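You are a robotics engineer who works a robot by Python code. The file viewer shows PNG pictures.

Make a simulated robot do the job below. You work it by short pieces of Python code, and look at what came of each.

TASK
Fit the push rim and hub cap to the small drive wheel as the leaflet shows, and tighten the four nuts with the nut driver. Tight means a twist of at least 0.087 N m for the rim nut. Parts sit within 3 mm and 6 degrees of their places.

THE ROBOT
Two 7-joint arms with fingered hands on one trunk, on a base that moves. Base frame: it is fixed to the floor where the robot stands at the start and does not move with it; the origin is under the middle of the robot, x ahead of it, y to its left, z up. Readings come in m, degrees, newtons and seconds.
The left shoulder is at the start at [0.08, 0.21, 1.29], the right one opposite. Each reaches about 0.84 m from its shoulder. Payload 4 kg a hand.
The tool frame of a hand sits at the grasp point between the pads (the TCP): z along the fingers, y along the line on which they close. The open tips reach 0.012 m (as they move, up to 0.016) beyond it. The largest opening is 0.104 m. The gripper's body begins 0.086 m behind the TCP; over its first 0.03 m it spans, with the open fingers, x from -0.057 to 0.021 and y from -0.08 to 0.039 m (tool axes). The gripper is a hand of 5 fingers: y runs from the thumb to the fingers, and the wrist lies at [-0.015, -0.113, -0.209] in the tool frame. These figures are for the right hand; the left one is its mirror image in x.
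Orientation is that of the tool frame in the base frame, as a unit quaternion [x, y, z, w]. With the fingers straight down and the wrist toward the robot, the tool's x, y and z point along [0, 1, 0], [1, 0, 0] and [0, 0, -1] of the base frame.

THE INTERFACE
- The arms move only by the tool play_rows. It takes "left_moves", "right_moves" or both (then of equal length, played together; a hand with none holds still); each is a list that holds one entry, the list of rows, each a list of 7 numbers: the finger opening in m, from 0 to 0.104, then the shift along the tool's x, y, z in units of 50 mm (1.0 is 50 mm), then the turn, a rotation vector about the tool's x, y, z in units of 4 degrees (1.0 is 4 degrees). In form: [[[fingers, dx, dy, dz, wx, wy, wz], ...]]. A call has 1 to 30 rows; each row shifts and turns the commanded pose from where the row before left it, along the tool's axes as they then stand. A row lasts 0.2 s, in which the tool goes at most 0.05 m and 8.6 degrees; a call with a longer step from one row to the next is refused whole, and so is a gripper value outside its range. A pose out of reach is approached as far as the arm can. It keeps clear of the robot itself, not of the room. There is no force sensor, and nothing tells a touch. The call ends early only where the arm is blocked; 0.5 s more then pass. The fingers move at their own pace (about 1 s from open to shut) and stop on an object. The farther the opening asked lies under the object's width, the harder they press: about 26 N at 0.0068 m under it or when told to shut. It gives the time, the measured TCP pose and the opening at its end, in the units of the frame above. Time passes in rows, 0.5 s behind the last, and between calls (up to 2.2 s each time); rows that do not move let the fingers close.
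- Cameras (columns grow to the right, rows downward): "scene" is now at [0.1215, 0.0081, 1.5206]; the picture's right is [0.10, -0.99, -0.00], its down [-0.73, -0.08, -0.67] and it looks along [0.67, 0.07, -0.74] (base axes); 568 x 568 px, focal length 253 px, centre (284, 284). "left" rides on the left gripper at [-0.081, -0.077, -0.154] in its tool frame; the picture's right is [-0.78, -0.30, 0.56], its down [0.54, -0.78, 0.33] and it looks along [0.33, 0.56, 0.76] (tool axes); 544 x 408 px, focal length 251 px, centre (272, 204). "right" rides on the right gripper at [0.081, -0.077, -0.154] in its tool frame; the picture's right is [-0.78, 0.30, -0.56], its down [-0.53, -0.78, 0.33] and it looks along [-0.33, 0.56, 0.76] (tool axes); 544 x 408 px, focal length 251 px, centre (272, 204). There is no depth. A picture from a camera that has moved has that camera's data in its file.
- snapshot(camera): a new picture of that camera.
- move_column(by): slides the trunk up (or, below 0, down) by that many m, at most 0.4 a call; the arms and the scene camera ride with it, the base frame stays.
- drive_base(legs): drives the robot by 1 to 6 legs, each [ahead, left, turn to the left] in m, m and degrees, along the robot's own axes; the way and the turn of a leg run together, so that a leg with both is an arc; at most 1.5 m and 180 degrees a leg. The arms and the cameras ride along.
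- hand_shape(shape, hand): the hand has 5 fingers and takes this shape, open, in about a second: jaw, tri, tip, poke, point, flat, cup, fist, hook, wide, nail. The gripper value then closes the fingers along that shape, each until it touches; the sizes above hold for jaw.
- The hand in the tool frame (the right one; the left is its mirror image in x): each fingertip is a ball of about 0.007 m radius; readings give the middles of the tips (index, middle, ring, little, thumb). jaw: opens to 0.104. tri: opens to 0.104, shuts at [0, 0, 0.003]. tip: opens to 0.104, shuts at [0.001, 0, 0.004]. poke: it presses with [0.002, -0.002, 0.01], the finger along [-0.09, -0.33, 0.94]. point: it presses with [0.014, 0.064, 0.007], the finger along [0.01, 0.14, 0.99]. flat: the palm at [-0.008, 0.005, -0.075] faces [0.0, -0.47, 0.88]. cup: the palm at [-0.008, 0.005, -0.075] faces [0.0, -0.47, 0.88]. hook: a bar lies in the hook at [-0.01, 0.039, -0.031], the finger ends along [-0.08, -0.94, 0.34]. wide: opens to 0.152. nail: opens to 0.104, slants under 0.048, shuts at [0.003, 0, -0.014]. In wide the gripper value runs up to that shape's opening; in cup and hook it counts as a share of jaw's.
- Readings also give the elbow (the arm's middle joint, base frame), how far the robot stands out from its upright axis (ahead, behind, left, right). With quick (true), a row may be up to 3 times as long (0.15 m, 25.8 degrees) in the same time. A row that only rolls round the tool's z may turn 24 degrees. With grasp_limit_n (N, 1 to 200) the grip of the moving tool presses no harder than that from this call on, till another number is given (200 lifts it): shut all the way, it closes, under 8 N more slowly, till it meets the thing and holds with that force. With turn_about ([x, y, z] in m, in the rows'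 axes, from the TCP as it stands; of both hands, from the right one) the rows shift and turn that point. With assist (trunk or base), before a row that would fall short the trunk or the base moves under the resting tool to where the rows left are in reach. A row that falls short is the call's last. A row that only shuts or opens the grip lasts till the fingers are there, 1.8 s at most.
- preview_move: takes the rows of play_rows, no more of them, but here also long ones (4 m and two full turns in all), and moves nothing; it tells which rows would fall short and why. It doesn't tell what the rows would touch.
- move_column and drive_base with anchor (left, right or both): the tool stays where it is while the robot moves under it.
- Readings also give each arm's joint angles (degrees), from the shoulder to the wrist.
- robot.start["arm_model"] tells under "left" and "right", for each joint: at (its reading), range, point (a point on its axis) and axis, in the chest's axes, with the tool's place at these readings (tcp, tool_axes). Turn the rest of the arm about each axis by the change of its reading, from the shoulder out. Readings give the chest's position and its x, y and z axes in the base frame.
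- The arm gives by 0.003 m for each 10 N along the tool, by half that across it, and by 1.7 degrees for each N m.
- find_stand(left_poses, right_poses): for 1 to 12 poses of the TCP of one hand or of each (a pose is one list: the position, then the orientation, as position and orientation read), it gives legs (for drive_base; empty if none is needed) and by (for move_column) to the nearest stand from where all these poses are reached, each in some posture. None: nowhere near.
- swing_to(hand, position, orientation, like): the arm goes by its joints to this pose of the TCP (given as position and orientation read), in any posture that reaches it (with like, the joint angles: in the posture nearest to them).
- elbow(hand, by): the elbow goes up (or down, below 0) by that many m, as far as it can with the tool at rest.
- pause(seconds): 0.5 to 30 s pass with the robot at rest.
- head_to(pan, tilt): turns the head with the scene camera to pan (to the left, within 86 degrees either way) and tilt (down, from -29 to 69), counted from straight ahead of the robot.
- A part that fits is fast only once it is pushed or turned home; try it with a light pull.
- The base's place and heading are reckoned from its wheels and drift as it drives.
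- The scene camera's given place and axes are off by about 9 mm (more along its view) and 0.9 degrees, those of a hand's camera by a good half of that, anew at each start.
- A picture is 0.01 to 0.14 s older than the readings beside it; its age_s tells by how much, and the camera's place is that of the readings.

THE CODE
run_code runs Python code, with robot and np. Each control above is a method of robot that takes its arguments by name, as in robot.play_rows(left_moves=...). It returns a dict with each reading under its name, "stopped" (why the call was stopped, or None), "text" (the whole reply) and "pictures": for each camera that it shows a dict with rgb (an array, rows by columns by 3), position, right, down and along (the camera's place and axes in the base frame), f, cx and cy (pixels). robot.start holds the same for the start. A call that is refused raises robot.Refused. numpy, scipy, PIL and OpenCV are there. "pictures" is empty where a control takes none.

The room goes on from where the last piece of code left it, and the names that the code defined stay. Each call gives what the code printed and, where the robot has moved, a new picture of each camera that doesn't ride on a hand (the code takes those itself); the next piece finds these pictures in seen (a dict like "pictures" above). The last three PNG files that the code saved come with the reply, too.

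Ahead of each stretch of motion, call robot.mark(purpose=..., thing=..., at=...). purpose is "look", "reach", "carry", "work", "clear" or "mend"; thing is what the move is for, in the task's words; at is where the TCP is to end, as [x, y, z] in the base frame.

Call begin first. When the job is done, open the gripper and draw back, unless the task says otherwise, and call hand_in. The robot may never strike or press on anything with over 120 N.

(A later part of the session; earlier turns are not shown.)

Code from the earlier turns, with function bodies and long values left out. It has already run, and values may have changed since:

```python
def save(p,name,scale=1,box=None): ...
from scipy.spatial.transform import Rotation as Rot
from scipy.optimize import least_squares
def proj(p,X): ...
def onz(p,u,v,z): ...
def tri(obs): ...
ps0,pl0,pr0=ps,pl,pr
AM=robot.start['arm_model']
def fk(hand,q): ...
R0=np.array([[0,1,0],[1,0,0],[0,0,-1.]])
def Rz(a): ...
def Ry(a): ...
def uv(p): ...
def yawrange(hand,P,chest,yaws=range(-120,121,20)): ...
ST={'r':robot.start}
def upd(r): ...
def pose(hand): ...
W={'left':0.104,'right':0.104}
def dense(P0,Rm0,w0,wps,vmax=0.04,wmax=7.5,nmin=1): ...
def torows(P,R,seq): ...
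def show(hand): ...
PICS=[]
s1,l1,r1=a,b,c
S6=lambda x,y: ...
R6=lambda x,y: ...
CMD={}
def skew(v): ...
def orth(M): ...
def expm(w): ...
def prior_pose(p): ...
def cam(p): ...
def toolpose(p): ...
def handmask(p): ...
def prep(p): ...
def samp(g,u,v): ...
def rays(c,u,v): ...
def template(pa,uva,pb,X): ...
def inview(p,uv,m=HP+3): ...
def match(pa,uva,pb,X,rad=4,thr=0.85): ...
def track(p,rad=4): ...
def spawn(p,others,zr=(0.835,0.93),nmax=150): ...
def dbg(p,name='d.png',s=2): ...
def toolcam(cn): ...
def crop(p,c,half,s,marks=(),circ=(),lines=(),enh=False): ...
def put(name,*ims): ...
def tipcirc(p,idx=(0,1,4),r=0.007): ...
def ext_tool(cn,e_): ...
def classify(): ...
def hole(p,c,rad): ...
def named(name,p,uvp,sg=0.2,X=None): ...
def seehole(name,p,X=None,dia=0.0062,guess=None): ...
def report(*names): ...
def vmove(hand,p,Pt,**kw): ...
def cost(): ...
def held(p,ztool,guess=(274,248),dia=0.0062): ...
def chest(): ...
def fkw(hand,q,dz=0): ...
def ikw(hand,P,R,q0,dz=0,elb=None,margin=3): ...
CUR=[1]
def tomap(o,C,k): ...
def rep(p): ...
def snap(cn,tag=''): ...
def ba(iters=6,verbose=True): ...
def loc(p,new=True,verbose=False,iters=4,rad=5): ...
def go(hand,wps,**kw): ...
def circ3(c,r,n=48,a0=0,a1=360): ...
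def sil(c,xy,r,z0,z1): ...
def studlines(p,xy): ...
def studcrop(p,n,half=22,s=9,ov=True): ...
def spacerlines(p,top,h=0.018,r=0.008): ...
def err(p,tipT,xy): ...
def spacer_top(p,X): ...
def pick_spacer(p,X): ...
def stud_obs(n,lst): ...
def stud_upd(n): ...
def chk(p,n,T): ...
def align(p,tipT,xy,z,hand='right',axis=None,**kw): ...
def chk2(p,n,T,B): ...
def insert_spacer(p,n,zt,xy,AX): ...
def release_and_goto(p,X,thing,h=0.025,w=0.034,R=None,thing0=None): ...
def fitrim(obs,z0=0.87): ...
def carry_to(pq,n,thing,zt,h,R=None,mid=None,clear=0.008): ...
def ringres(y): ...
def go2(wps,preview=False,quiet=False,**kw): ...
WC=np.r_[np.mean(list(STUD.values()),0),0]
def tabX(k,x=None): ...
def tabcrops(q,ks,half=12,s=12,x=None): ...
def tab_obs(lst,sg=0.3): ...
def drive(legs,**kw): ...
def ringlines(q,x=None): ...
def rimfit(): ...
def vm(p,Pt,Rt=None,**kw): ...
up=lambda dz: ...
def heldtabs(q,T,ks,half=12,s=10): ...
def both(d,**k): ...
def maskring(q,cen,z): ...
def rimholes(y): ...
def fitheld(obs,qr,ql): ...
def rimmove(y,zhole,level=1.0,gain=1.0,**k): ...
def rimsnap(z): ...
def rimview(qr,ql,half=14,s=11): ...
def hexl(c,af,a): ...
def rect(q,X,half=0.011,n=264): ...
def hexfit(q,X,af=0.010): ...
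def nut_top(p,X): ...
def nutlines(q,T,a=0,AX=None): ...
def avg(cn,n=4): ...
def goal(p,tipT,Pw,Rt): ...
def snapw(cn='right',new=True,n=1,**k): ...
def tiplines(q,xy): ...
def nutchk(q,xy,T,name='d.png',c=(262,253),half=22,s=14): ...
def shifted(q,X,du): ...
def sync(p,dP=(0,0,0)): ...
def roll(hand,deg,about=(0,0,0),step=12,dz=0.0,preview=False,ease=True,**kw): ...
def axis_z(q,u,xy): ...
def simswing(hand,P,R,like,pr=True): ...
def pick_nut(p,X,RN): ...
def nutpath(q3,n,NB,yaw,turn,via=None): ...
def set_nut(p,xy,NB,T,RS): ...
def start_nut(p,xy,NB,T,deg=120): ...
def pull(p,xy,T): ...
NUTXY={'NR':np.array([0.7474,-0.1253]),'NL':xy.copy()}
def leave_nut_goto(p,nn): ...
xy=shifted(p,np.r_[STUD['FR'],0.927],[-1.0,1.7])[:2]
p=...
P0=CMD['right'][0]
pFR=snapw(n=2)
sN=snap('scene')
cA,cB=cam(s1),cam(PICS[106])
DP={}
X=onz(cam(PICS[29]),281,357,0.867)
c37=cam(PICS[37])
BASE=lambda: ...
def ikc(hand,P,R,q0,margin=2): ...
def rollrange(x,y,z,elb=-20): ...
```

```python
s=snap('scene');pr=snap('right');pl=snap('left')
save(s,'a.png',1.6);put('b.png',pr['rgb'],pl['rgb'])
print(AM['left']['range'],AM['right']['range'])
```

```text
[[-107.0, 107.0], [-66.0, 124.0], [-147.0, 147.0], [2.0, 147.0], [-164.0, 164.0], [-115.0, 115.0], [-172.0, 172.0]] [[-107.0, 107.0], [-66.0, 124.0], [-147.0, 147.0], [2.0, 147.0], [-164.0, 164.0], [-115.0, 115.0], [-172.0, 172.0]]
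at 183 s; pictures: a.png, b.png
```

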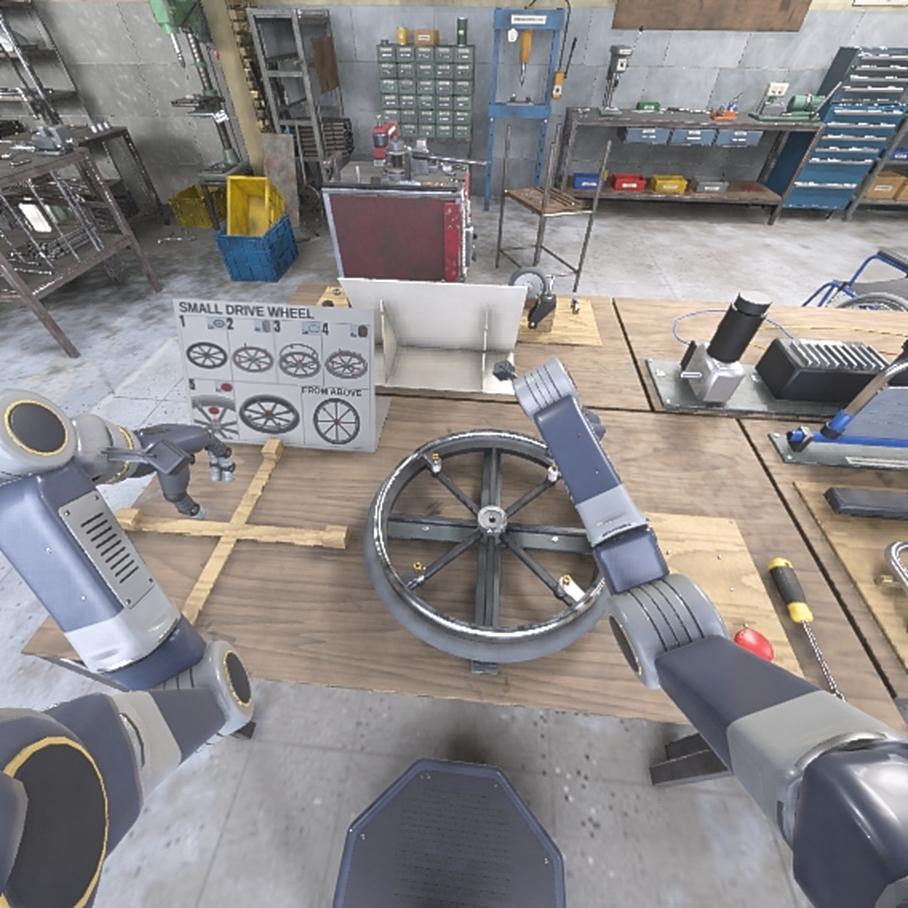

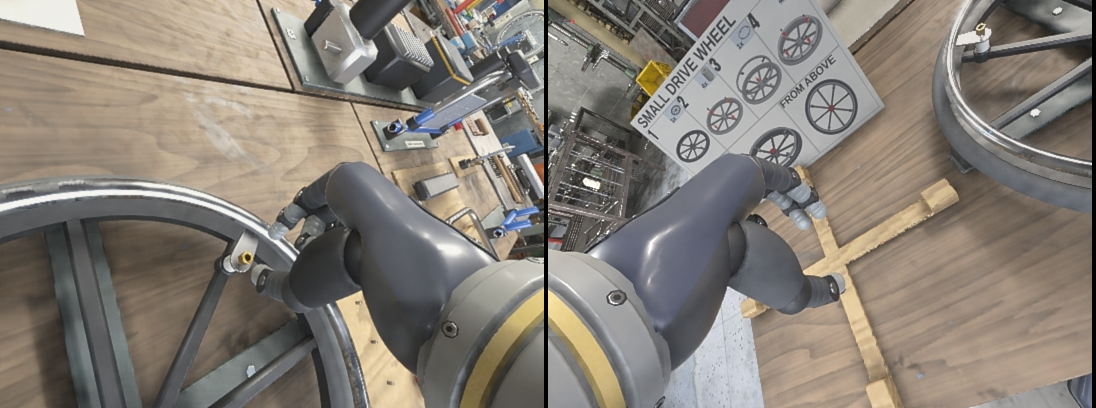

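```python
U=Rz(13)@np.array([1.,0,0]);V=Rz(13)@np.array([0,1.,0]);UP=np.array([0,0,1.])
def W3(u,v,z): return Rz(13)@np.array([u,v,z],float)
Rpick=Rz(-77)@R0
qr=ST['r']['right_joint angles'];ql=ST['r']['left_joint angles']
for dz in(0,0.165):
    q,e=ikw('right',W3(0.726,-0.679,0.869),Rpick,qr,dz=dz);print('pick',dz,np.round(q),round(e,2),fkw('right',q,dz)[2][3])
def handR(t):
    c,s=np.cos(np.radians(t)),np.sin(np.radians(t))
    d=-V*s-UP*c   # driver direction, t from vertical
    Rl=np.stack([np.cross(U,d),U,d],1);x=-d;Rr=np.stack([x,U,np.cross(x,U)],1)
    return Rr,Rl,d
qp=q
for t in(30,45,55):
  Rr,Rl,d=handR(t)
  for (u,v,z) in[(0.78,-0.137,1.15),(0.78,-0.137,1.25),(0.72,-0.137,1.2),(0.74,-0.2,1.2)]:
    H=W3(u,v,z)
    q1,e1=ikw('right',H,Rr,qp,dz=0.165);q2,e2=ikw('left',H-d*0.054,Rl,ql,dz=0.165)
    print(t,(u,v,z),np.round(q1),round(e1,1),np.round(q2),round(e2,1))
```

```text
pick 0 [ 30.  25.   1.  73. -32. -79.  60.] 0.0 [ 0.5392 -0.302   1.0177]
pick 0.165 [ 36.  28. -12.  36. -35. -53.  85.] 0.0 [ 0.5491 -0.3234  1.1899]
30 (0.78, -0.137, 1.15) [ 20.   8. -30.  95.  51. -51.  19.] 0.0 [ -1.  20. -11. 108.  19. -83.  27.] 0.0
30 (0.78, -0.137, 1.25) [ 19.  17. -31. 106.  45. -63.  39.] 0.0 [  -6.   36.   -4.  111.   19. -102.   32.] 0.0
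30 (0.72, -0.137, 1.2) [ 19.  -1. -28. 112.  43. -60.  26.] 0.0 [ -1.  20. -12. 123.  18. -96.  34.] 0.0
30 (0.74, -0.2, 1.2) [ 27.   3. -22. 109.  53. -69.  18.] 0.0 [-11.  25. -14. 114.  11. -92.  42.] 0.0
45 (0.78, -0.137, 1.15) [ 19.  13. -36.  99.  31. -59.  33.] 0.0 [  7.  13.  -8. 105.  37. -74.  21.] 0.0
45 (0.78, -0.137, 1.25) [ 15.  26. -34. 108.  32. -74.  46.] 0.0 [  0.  28.  -0. 111.  35. -92.  32.] 0.0
45 (0.72, -0.137, 1.2) [ 18.   6. -35. 116.  25. -70.  38.] 0.0 [  9.  10. -10. 121.  36. -85.  29.] 0.0
45 (0.74, -0.2, 1.2) [ 25.   8. -28. 114.  36. -75.  26.] 0.0 [ -2.  15. -13. 116.  26. -78.  39.] 0.0
55 (0.78, -0.137, 1.15) [ 15.  17. -39. 101.  20. -66.  39.] 0.0 [ 11.  10.  -6. 101.  49. -70.  15.] 0.0
55 (0.78, -0.137, 1.25) [ 11.  31. -35. 108.  24. -83.  48.] 0.0 [  5.  22.   1. 109.  45. -84.  30.] 0.0
55 (0.72, -0.137, 1.2) [ 15.  13. -40. 117.  16. -78.  44.] 0.0 [ 16.   5. -10. 118.  48. -78.  23.] 0.0
55 (0.74, -0.2, 1.2) [ 23.  13. -33. 116.  26. -80.  31.] 0.0 [  5.   8. -13. 114.  38. -70.  33.] 0.0
at 183 s; pictures: none, as the robot has not moved
```

```python
Pn=W3(0.726,-0.680,0.868)
robot.mark(purpose='reach',thing='nut driver',at=[float(a) for a in Pn])
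upd(robot.hand_shape(shape='tri',hand='right'));print(ST['r']['right_width']);W['right']=min(0.104,ST['r']['right_width'])
wps=[dict(P=W3(0.885,-0.39,1.01),R=Rz(-44)@R0,w=0.07),dict(P=W3(0.77,-0.60,1.0),R=Rz(-69)@R0,w=0.04),dict(P=W3(0.726,-0.680,0.935),R=Rpick,w=0.036,v=0.03)]
go('right',wps,preview=True)
```

```text
0.0974
13 every row is in reach
right fingertips at the last pose, as now bent (base frame): [[0.882, -0.551, 0.931], [0.866, -0.557, 0.931], [0.835, -0.497, 0.99], [0.824, -0.499, 0.997], [0.848, -0.441, 0.933]]
at 184 s; pictures: scene
```

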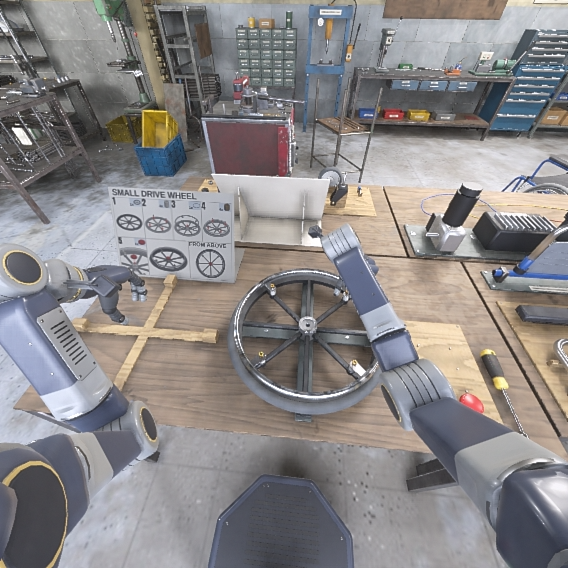

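```python
go('right',wps)
p=snapw('right');c=cam(p)
ax=np.array([W3(u_,-0.679,0.867) for u_ in(0.809,0.791,0.728,0.704,0.602,0.579)])
put('a.png',crop(p,(272,204),(272,204),2,marks=proj(c,ax)))
```

```text
right t 187.0 P [ 0.8595 -0.5009  0.9346] rpy [  0.     0.   -77.03] w 0.037 q [35.6, 28.6, -7.3, 81.2, -28.4, -90.0, 56.5]
   read-cmd mm [-0.9 -1.6 -0.4] deg [ 0.    0.   -0.03]
pic 181 n 35 tool [ 0.8589 -0.5013  0.934 ] rpy [  0.12  -0.16 -77.12] est-cmd [-1.5 -2.  -1. ] est-read [ 1.   1.3 -0.6]
at 187 s; pictures: scene, a.png
```

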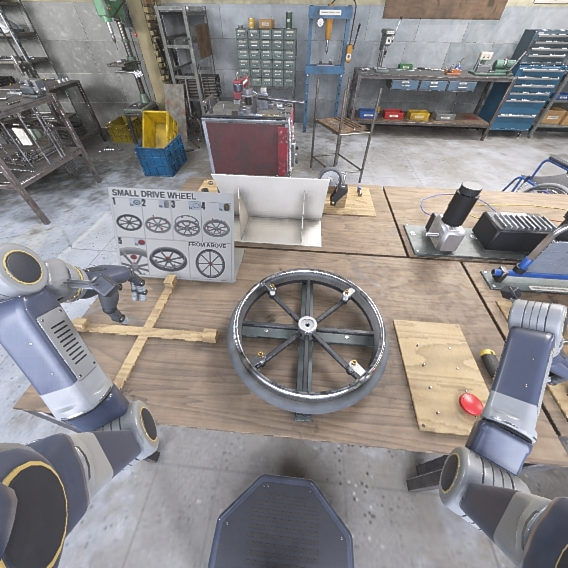

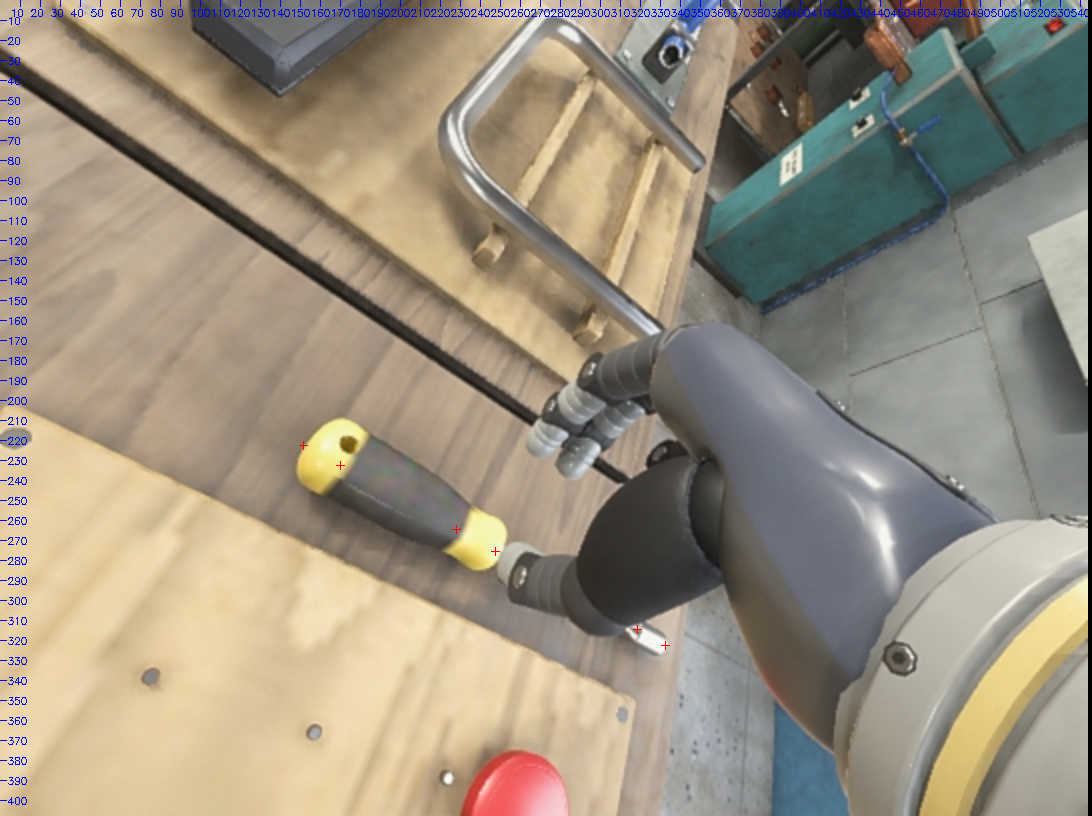

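```python
pD=avg('right',4);pD['est']=p['est'];c=cam(pD)
def circ_ax(C,a,r_,n=48):
    a=a/np.linalg.norm(a);e1=np.cross(a,[0.3,0.2,0.9]);e1/=np.linalg.norm(e1);e2=np.cross(a,e1);t=np.linspace(0,2*np.pi,n)
    return C+r_*(np.outer(np.cos(t),e1)+np.outer(np.sin(t),e2))
L=[proj(c,circ_ax(W3(u_,-0.679,0.867),U,r_)) for u_,r_ in[(0.791,0.015),(0.728,0.0115),(0.706,0.013),(0.579,0.007),(0.602,0.007)]]
put('a.png',crop(pD,(205,248),(66,50),8),)
put('b.png',crop(pD,(205,248),(66,50),8,lines=L),)
put('c.png',crop(pD,(320,318),(25,20),12,lines=L),crop(pD,(320,318),(25,20),12))
```

```text
at 187 s; pictures: a.png, b.png, c.png
```

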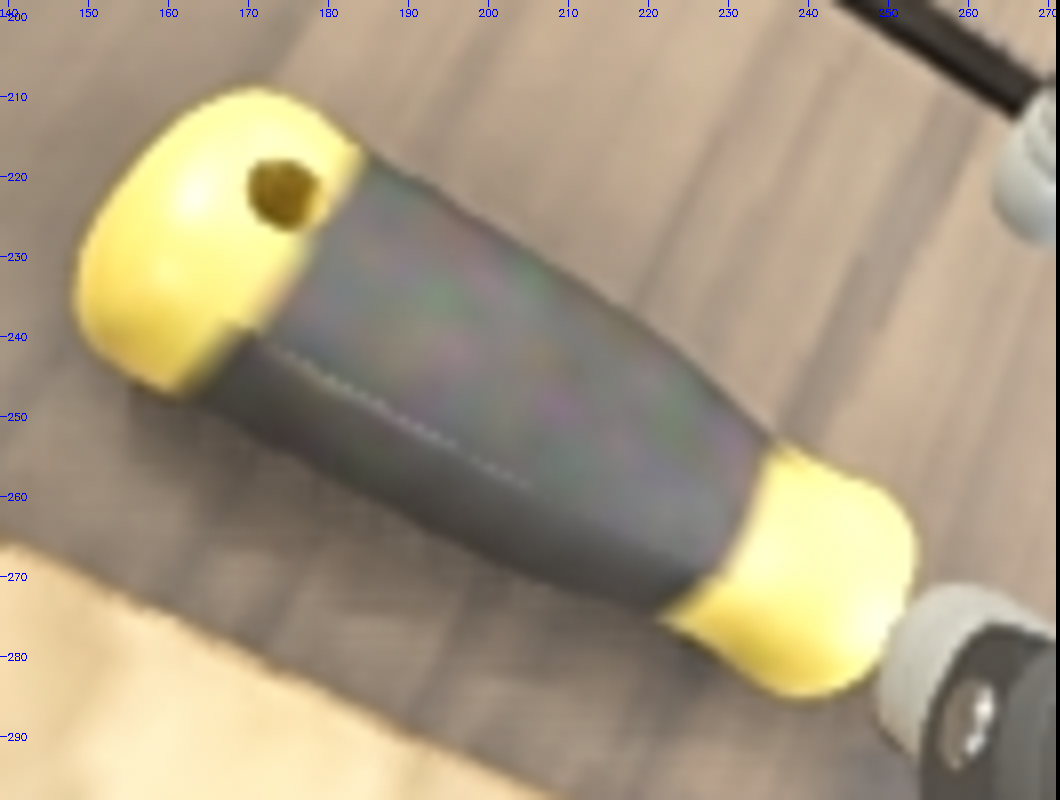

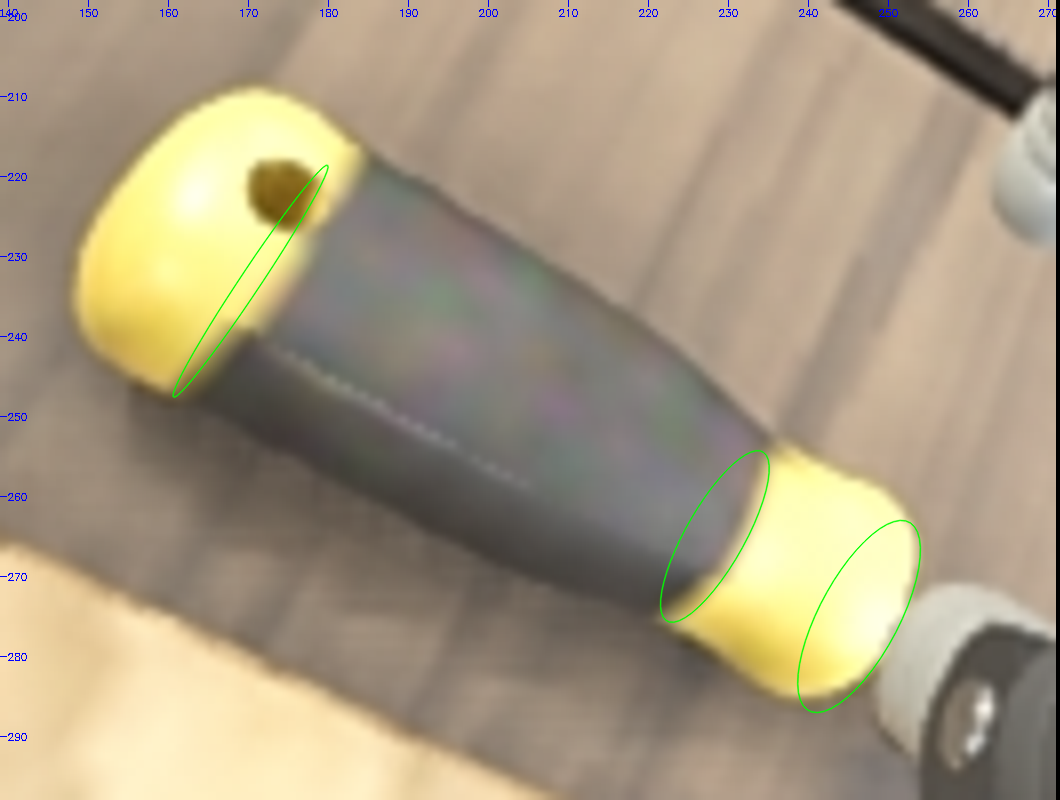

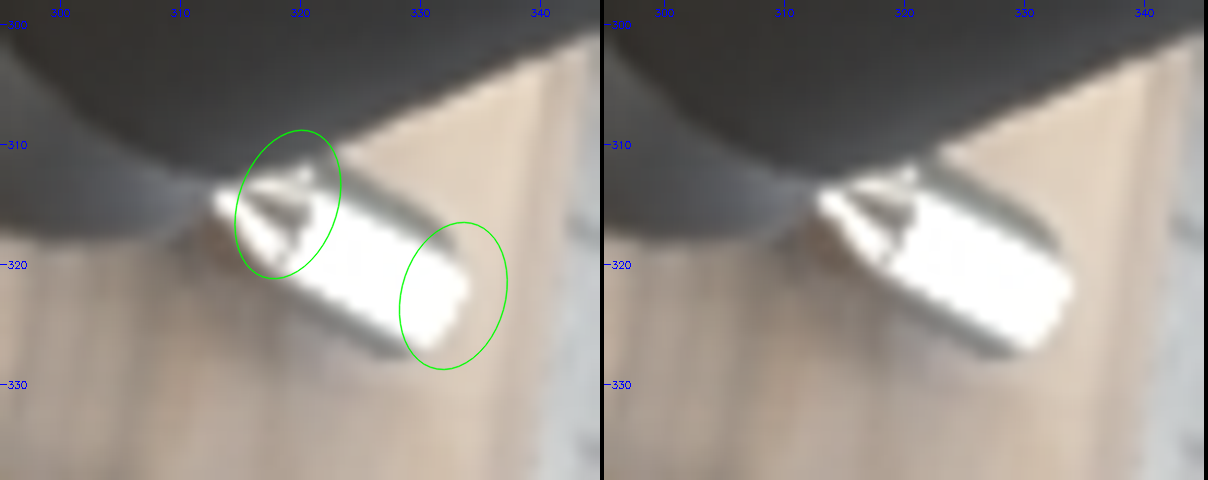

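```python
print([np.round(uv(onz(c,*a,0.8626)),4) for a in[(140,266),(207,297),(290,337)]])
for a,z in[((184.3,216.5),0.8775),((170,239),0.8775),((163,247.5),0.853),((174.3,222),0.8775),((228.7,264.3),0.865),((331.3,322.5),0.865)]: print(a,np.round(uv(onz(c,*a,z)),4))
Pn=W3(0.727,-0.680,0.8678)
g=vm(p,Pn,Rpick,w=0.034,v=0.02)
print(g['P'])
```

```text
[array([ 0.7972, -0.6437,  0.8626]), array([ 0.733 , -0.6447,  0.8626]), array([ 0.6313, -0.645 ,  0.8626])]
(184.3, 216.5) [ 0.7892 -0.6948  0.8775]
(170, 239) [ 0.7894 -0.6705  0.8775]
(163, 247.5) [ 0.7885 -0.6684  0.853 ]
(174.3, 222) [ 0.794  -0.6856  0.8775]
(228.7, 264.3) [ 0.7271 -0.6804  0.865 ]
(331.3, 322.5) [ 0.5793 -0.6789  0.865 ]
[ 0.8628 -0.497   0.8688]
at 187 s; pictures: none, as the robot has not moved
```

```python
Pn=W3(0.727,-0.6805,0.869)
go('right',[vm(p,Pn,Rpick,w=0.035,v=0.02)],grasp_limit_n=20)
p1=snapw('right',new=False);print(uv(toolpose(p1)[0]))
put('a.png',crop(p1,(260,250),(130,100),4))
```

```text
right t 188.2 P [ 0.8627 -0.4987  0.8688] rpy [ -0.01  -0.11 -76.9 ] w 0.0363 q [35.0, 25.2, -7.2, 73.0, -29.6, -80.1, 62.7]
   read-cmd mm [-0.2 -1.2 -1.2] deg [-0.24 -0.16 -0.03]
pic 186 n 63 tool [ 0.8621 -0.4994  0.8694] rpy [  0.17  -0.21 -77.03] est-cmd [-0.9 -1.9 -0.6] est-read [1.1 0.9 0.6]
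[ 0.7276 -0.6805  0.8694]
at 188 s; pictures: scene, a.png
```

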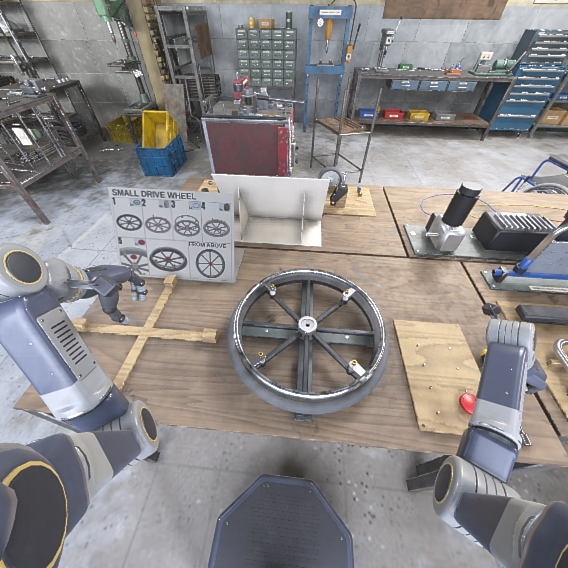

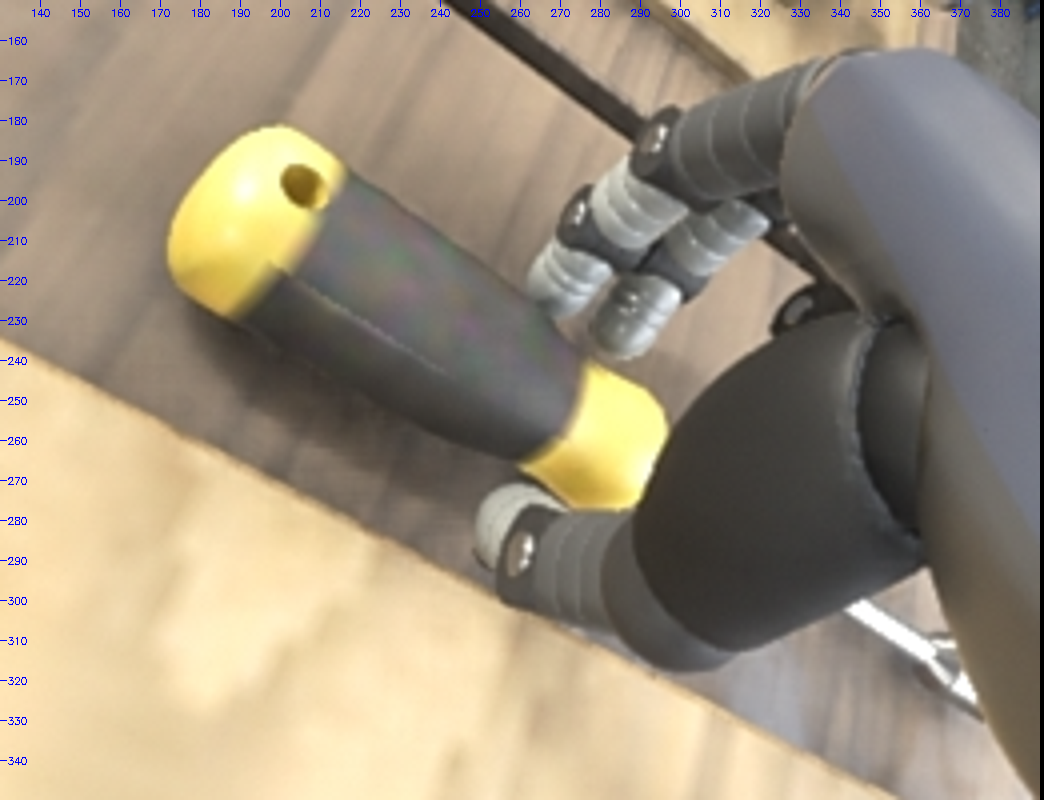

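```python
PICK=dict(cmd=CMD['right'],est=toolpose(p1),read=pose('right'),q=ST['r']['right_joint angles'],pic=p1)
go('right',[dict(w=0.0,n=1)],grasp_limit_n=20)
p2=snapw('right',new=False);print(ST['r']['right_fingertips'])
put('a.png',crop(p2,(260,250),(130,100),4))
```

```text
right t 189.3 P [ 0.8624 -0.4988  0.8691] rpy [ -0.01  -0.11 -77.03] w 0.0217 q [35.0, 25.1, -7.2, 73.1, -29.6, -80.1, 62.7]
   read-cmd mm [-0.5 -1.3 -0.9] deg [-0.24 -0.16 -0.15]
pic 187 n 59 tool [ 0.8618 -0.4995  0.8698] rpy [  0.16  -0.15 -77.07] est-cmd [-1.1 -2.  -0.2] est-read [1.1 0.9 0.7]
[[0.0076, 0.0166, 0.0045], [-0.0091, 0.0158, 0.0043], [-0.0257, -0.0062, -0.0578], [-0.0359, -0.0082, -0.0634], [-0.0004, -0.0197, 0.0024]]
at 189 s; pictures: scene, a.png
```

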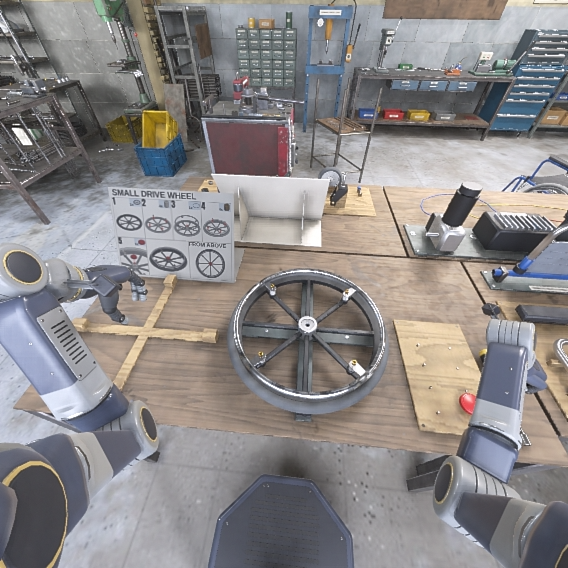

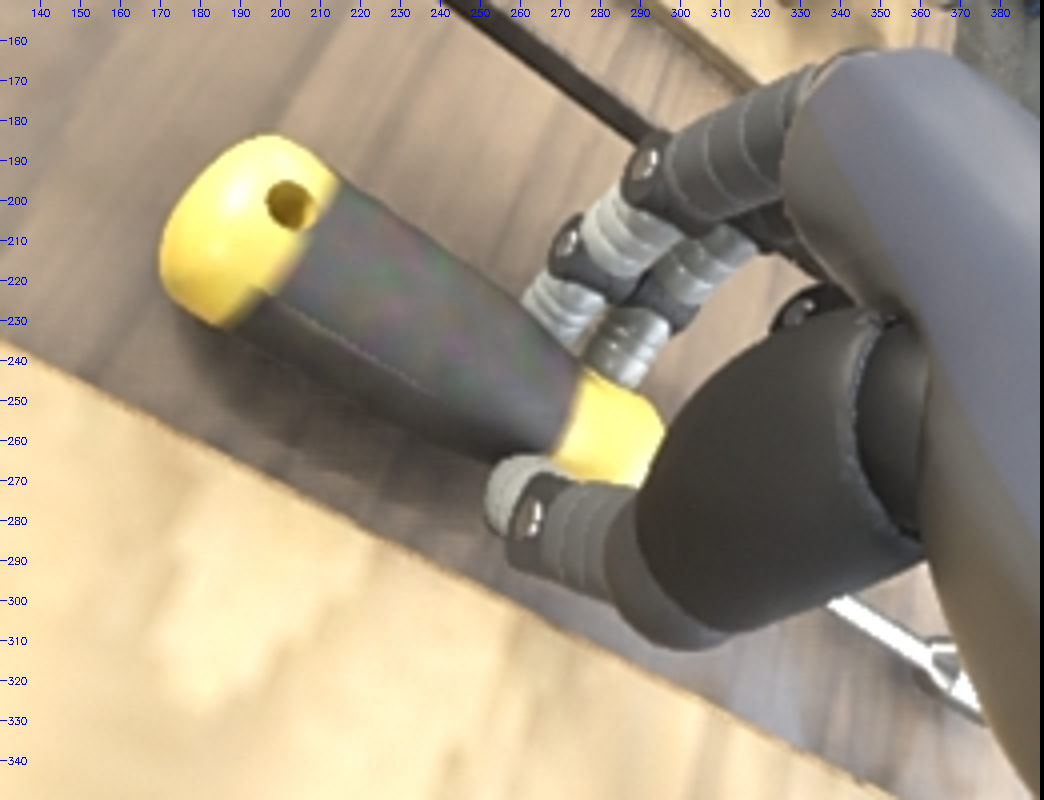

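```python
PICK['pic2']=p2
H=W3(0.76,-0.17,1.2)
robot.mark(purpose='carry',thing='nut driver',at=[float(a) for a in H])
P0=CMD['right'][0]
go('right',[dict(P=P0+[0,0,0.012],v=0.006),dict(P=P0+[0,0,0.05],v=0.02)])
p3=snapw('right',new=False);print(ST['r']['right_fingertips'])
put('a.png',crop(p3,(260,250),(130,100),4))
```

```text
right t 190.6 P [ 0.8629 -0.4983  0.9202] rpy [  0.05   0.46 -77.03] w 0.019 q [34.7, 28.1, -6.4, 79.1, -28.5, -87.9, 57.7]
   read-cmd mm [-0.  -0.8  0.2] deg [ 0.32 -0.1  -0.15]
pic 188 n 55 tool [ 0.8621 -0.4998  0.9201] rpy [  0.21   0.33 -77.1 ] est-cmd [-0.8 -2.2  0. ] est-read [ 0.9  0.2 -0.1]
[[0.0076, 0.0166, 0.0045], [-0.0082, 0.0161, 0.0044], [-0.0252, -0.0047, -0.0648], [-0.0371, -0.0061, -0.0704], [-0.0004, -0.0197, 0.0024]]
at 191 s; pictures: scene, a.png
```

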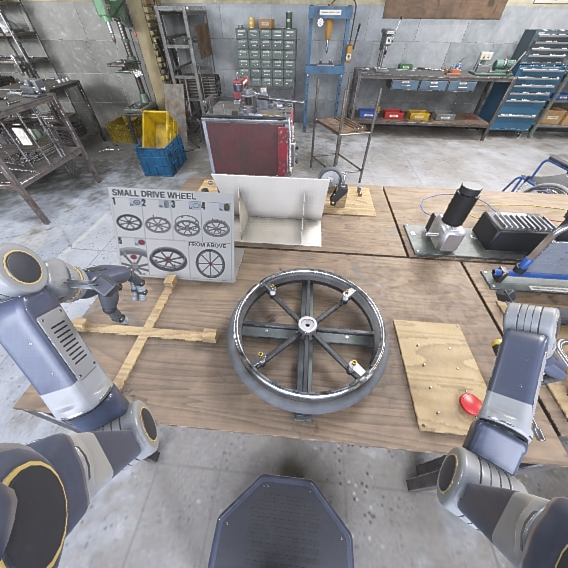

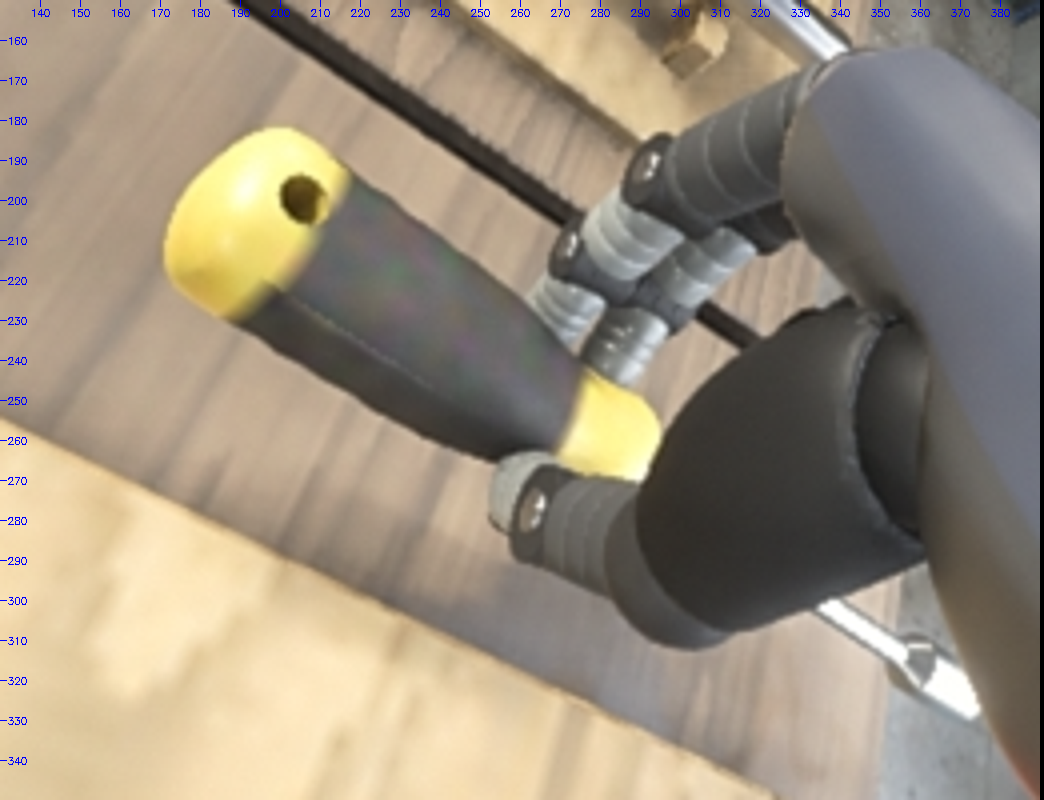

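```python
z0={h:pose(h)[0].copy() for h in CMD};ch0=chest()[0]
r=upd(robot.move_column(by=0.16));print(r['trunk travel left (down, up)'],chest()[0]-ch0,[pose(h)[0]-z0[h] for h in CMD])
CMD['right']=(CMD['right'][0]+[0,0,(chest()[0]-ch0)[2]],CMD['right'][1])
CMD['left']=tomap(*pose('left'),CUR[0]);print(CMD['left'])
Rr,Rl,dd=handR(45)
H=W3(0.76,-0.17,1.2)
wps=[dict(right=dict(P=H,R=Rr),left=dict(P=H-dd*0.125,R=Rl,w=0.055),n=19)]
go2(wps,preview=True)
```

```text
[-0.833, 0.007] [ 0.001  -0.0017  0.1573] [array([0.0003, 0.0007, 0.1594]), array([ 0.001 , -0.0011,  0.1616])]
(array([0.6376, 0.3589, 1.2448]), array([[-0.2267,  0.974 , -0.0053],
       [ 0.974 ,  0.2267, -0.0034],
       [-0.0022, -0.0059, -1.    ]]))
19 every row is in reach
left fingertips at the last pose, as now bent (base frame): [[0.789, 0.09, 1.29], [0.786, 0.102, 1.278], [0.738, 0.146, 1.308], [0.733, 0.158, 1.305], [0.728, 0.083, 1.285]]
right fingertips at the last pose, as now bent (base frame): [[0.792, 0.017, 1.206], [0.795, 0.006, 1.194], [0.788, -0.058, 1.231], [0.791, -0.07, 1.227], [0.759, 0.003, 1.201]]
at 193 s; pictures: scene
```

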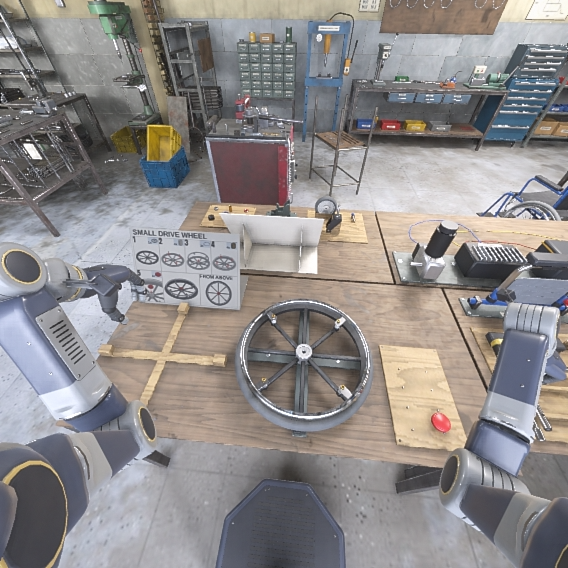

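```python
go2(wps)
hr=avg('right',3);hl=avg('left',3);hs=avg('scene',3)
put('a.png',crop(hr,(272,204),(272,204),2));put('b.png',crop(hl,(272,204),(272,204),2))
put('c.png',crop(hs,tuple(proj(cam(hs),H)),(130,110),4))
print(ST['r']['right_fingertips'],ST['r']['left_elbow'],ST['r']['right_elbow'])
```

```text
left t 198.2 P [0.7577 0.0928 1.2868] rpy [-44.85  -0.07  12.59] w 0.0538 q [7.5, 25.6, -3.6, 115.8, 38.9, -94.7, 31.8]
right t 198.2 P [0.7782 0.0058 1.2022] rpy [44.91 -0.04 13.07] w 0.0182 q [10.8, 12.7, -20.0, 110.9, 32.0, -73.3, 31.5]
[[0.009, 0.0162, 0.0043], [-0.0082, 0.0143, 0.0036], [-0.0252, -0.0034, -0.0648], [-0.0374, -0.0053, -0.0712], [-0.0004, -0.0197, 0.0024]] [0.4425, 0.1757, 1.1804] [0.483, -0.2776, 1.1627]
at 198 s; pictures: scene, a.png, b.png, c.png
```

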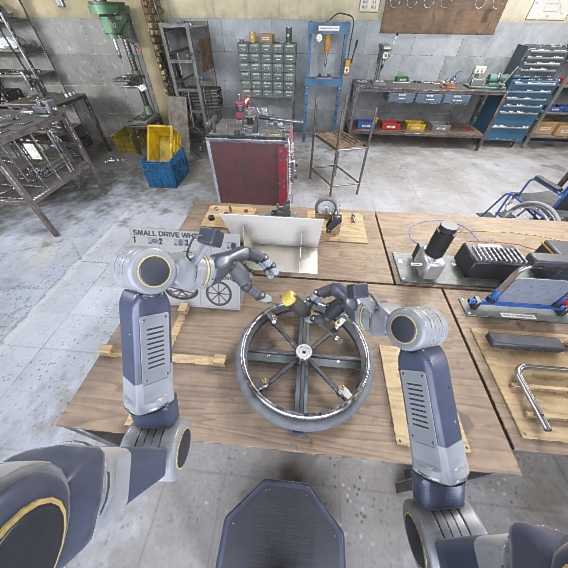

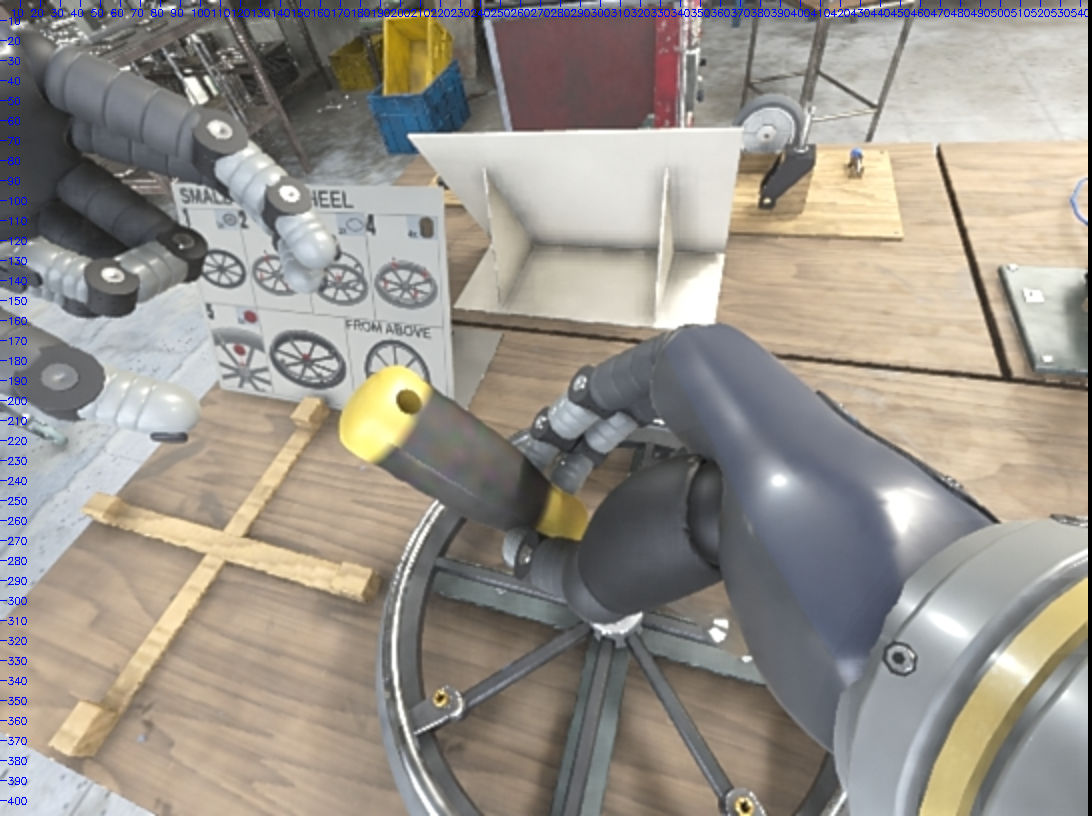

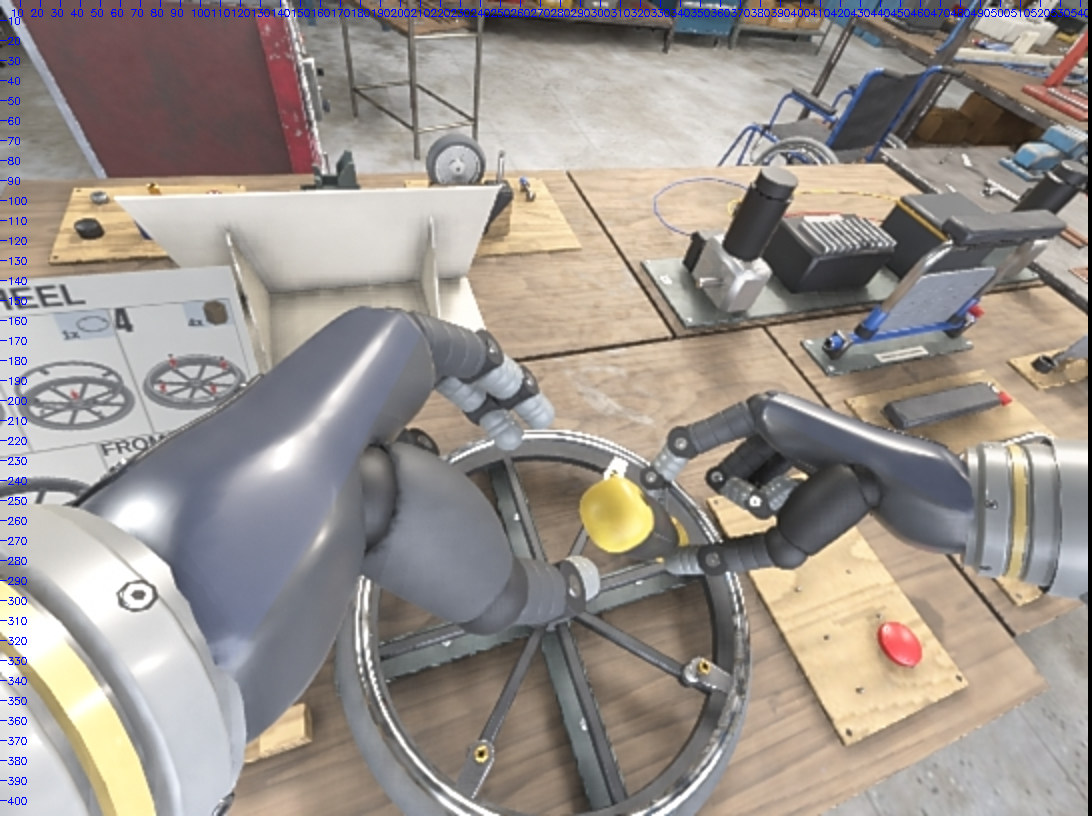

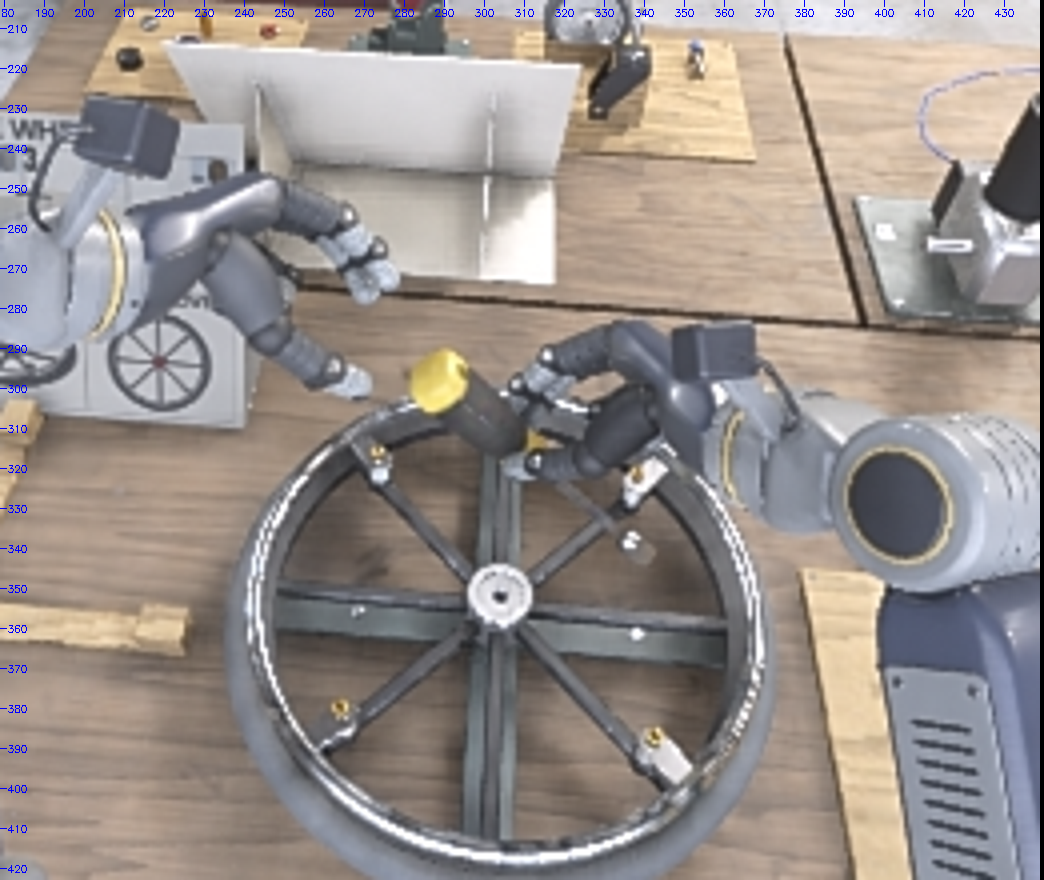

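```python
def axpts(Pend,d,ss): return np.array([Pend+d*s_ for s_ in ss])
Pr,Rr_=toolpose(dict(hr,est=prior_pose(hr)))
Pend=Pr+Rr_@[0.082,-0.002,0.003];dv=-Rr_[:,0]
def drvlines(c,Pend,d,yv,a=0.0137):
    yv=yv-d*(yv@d);yv/=np.linalg.norm(yv);xv=np.cross(yv,d);L=[]
    t=np.linspace(0,2*np.pi,49);se=lambda x,n:np.sign(x)*abs(x)**(2/n)
    for s_,r_,n in[(0.019,a,5),(0.082,0.0115,2),(0.204,0.007,2),(0.227,0.007,2)]:
        L.append(proj(c,Pend+d*s_+r_*(np.outer(se(np.cos(t),n),xv)+np.outer(se(np.sin(t),n),yv))))
    L.append(proj(c,axpts(Pend,d,[0,0.227])))
    return L
def showdrv(Pend,d,yv):
    put('a.png',crop(hr,(275,260),(115,90),5,lines=drvlines(cam(hr),Pend,d,yv)))
    put('b.png',crop(hl,(325,262),(45,40),8,lines=drvlines(cam(hl),Pend,d,yv)),crop(hs,(312,317),(40,40),8,lines=drvlines(cam(hs),Pend,d,yv)))
showdrv(Pend,dv,Rr_[:,1])
# left fingertips as seen by the right camera
Pl,Rl_=toolpose(dict(hl,est=prior_pose(hl)))
ft=np.array(ST['r']['left_fingertips'])[[0,1,4]]@Rl_.T+Pl;cr=cam(hr)
put('c.png',crop(hr,(120,165),(60,65),6,circ=[(proj(cr,X_),0.007*251/((X_-cr['position'])@cr['along'])) for X_ in ft]),crop(hr,(355,322),(30,22),8))
```

```text
at 198 s; pictures: a.png, b.png, c.png
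```

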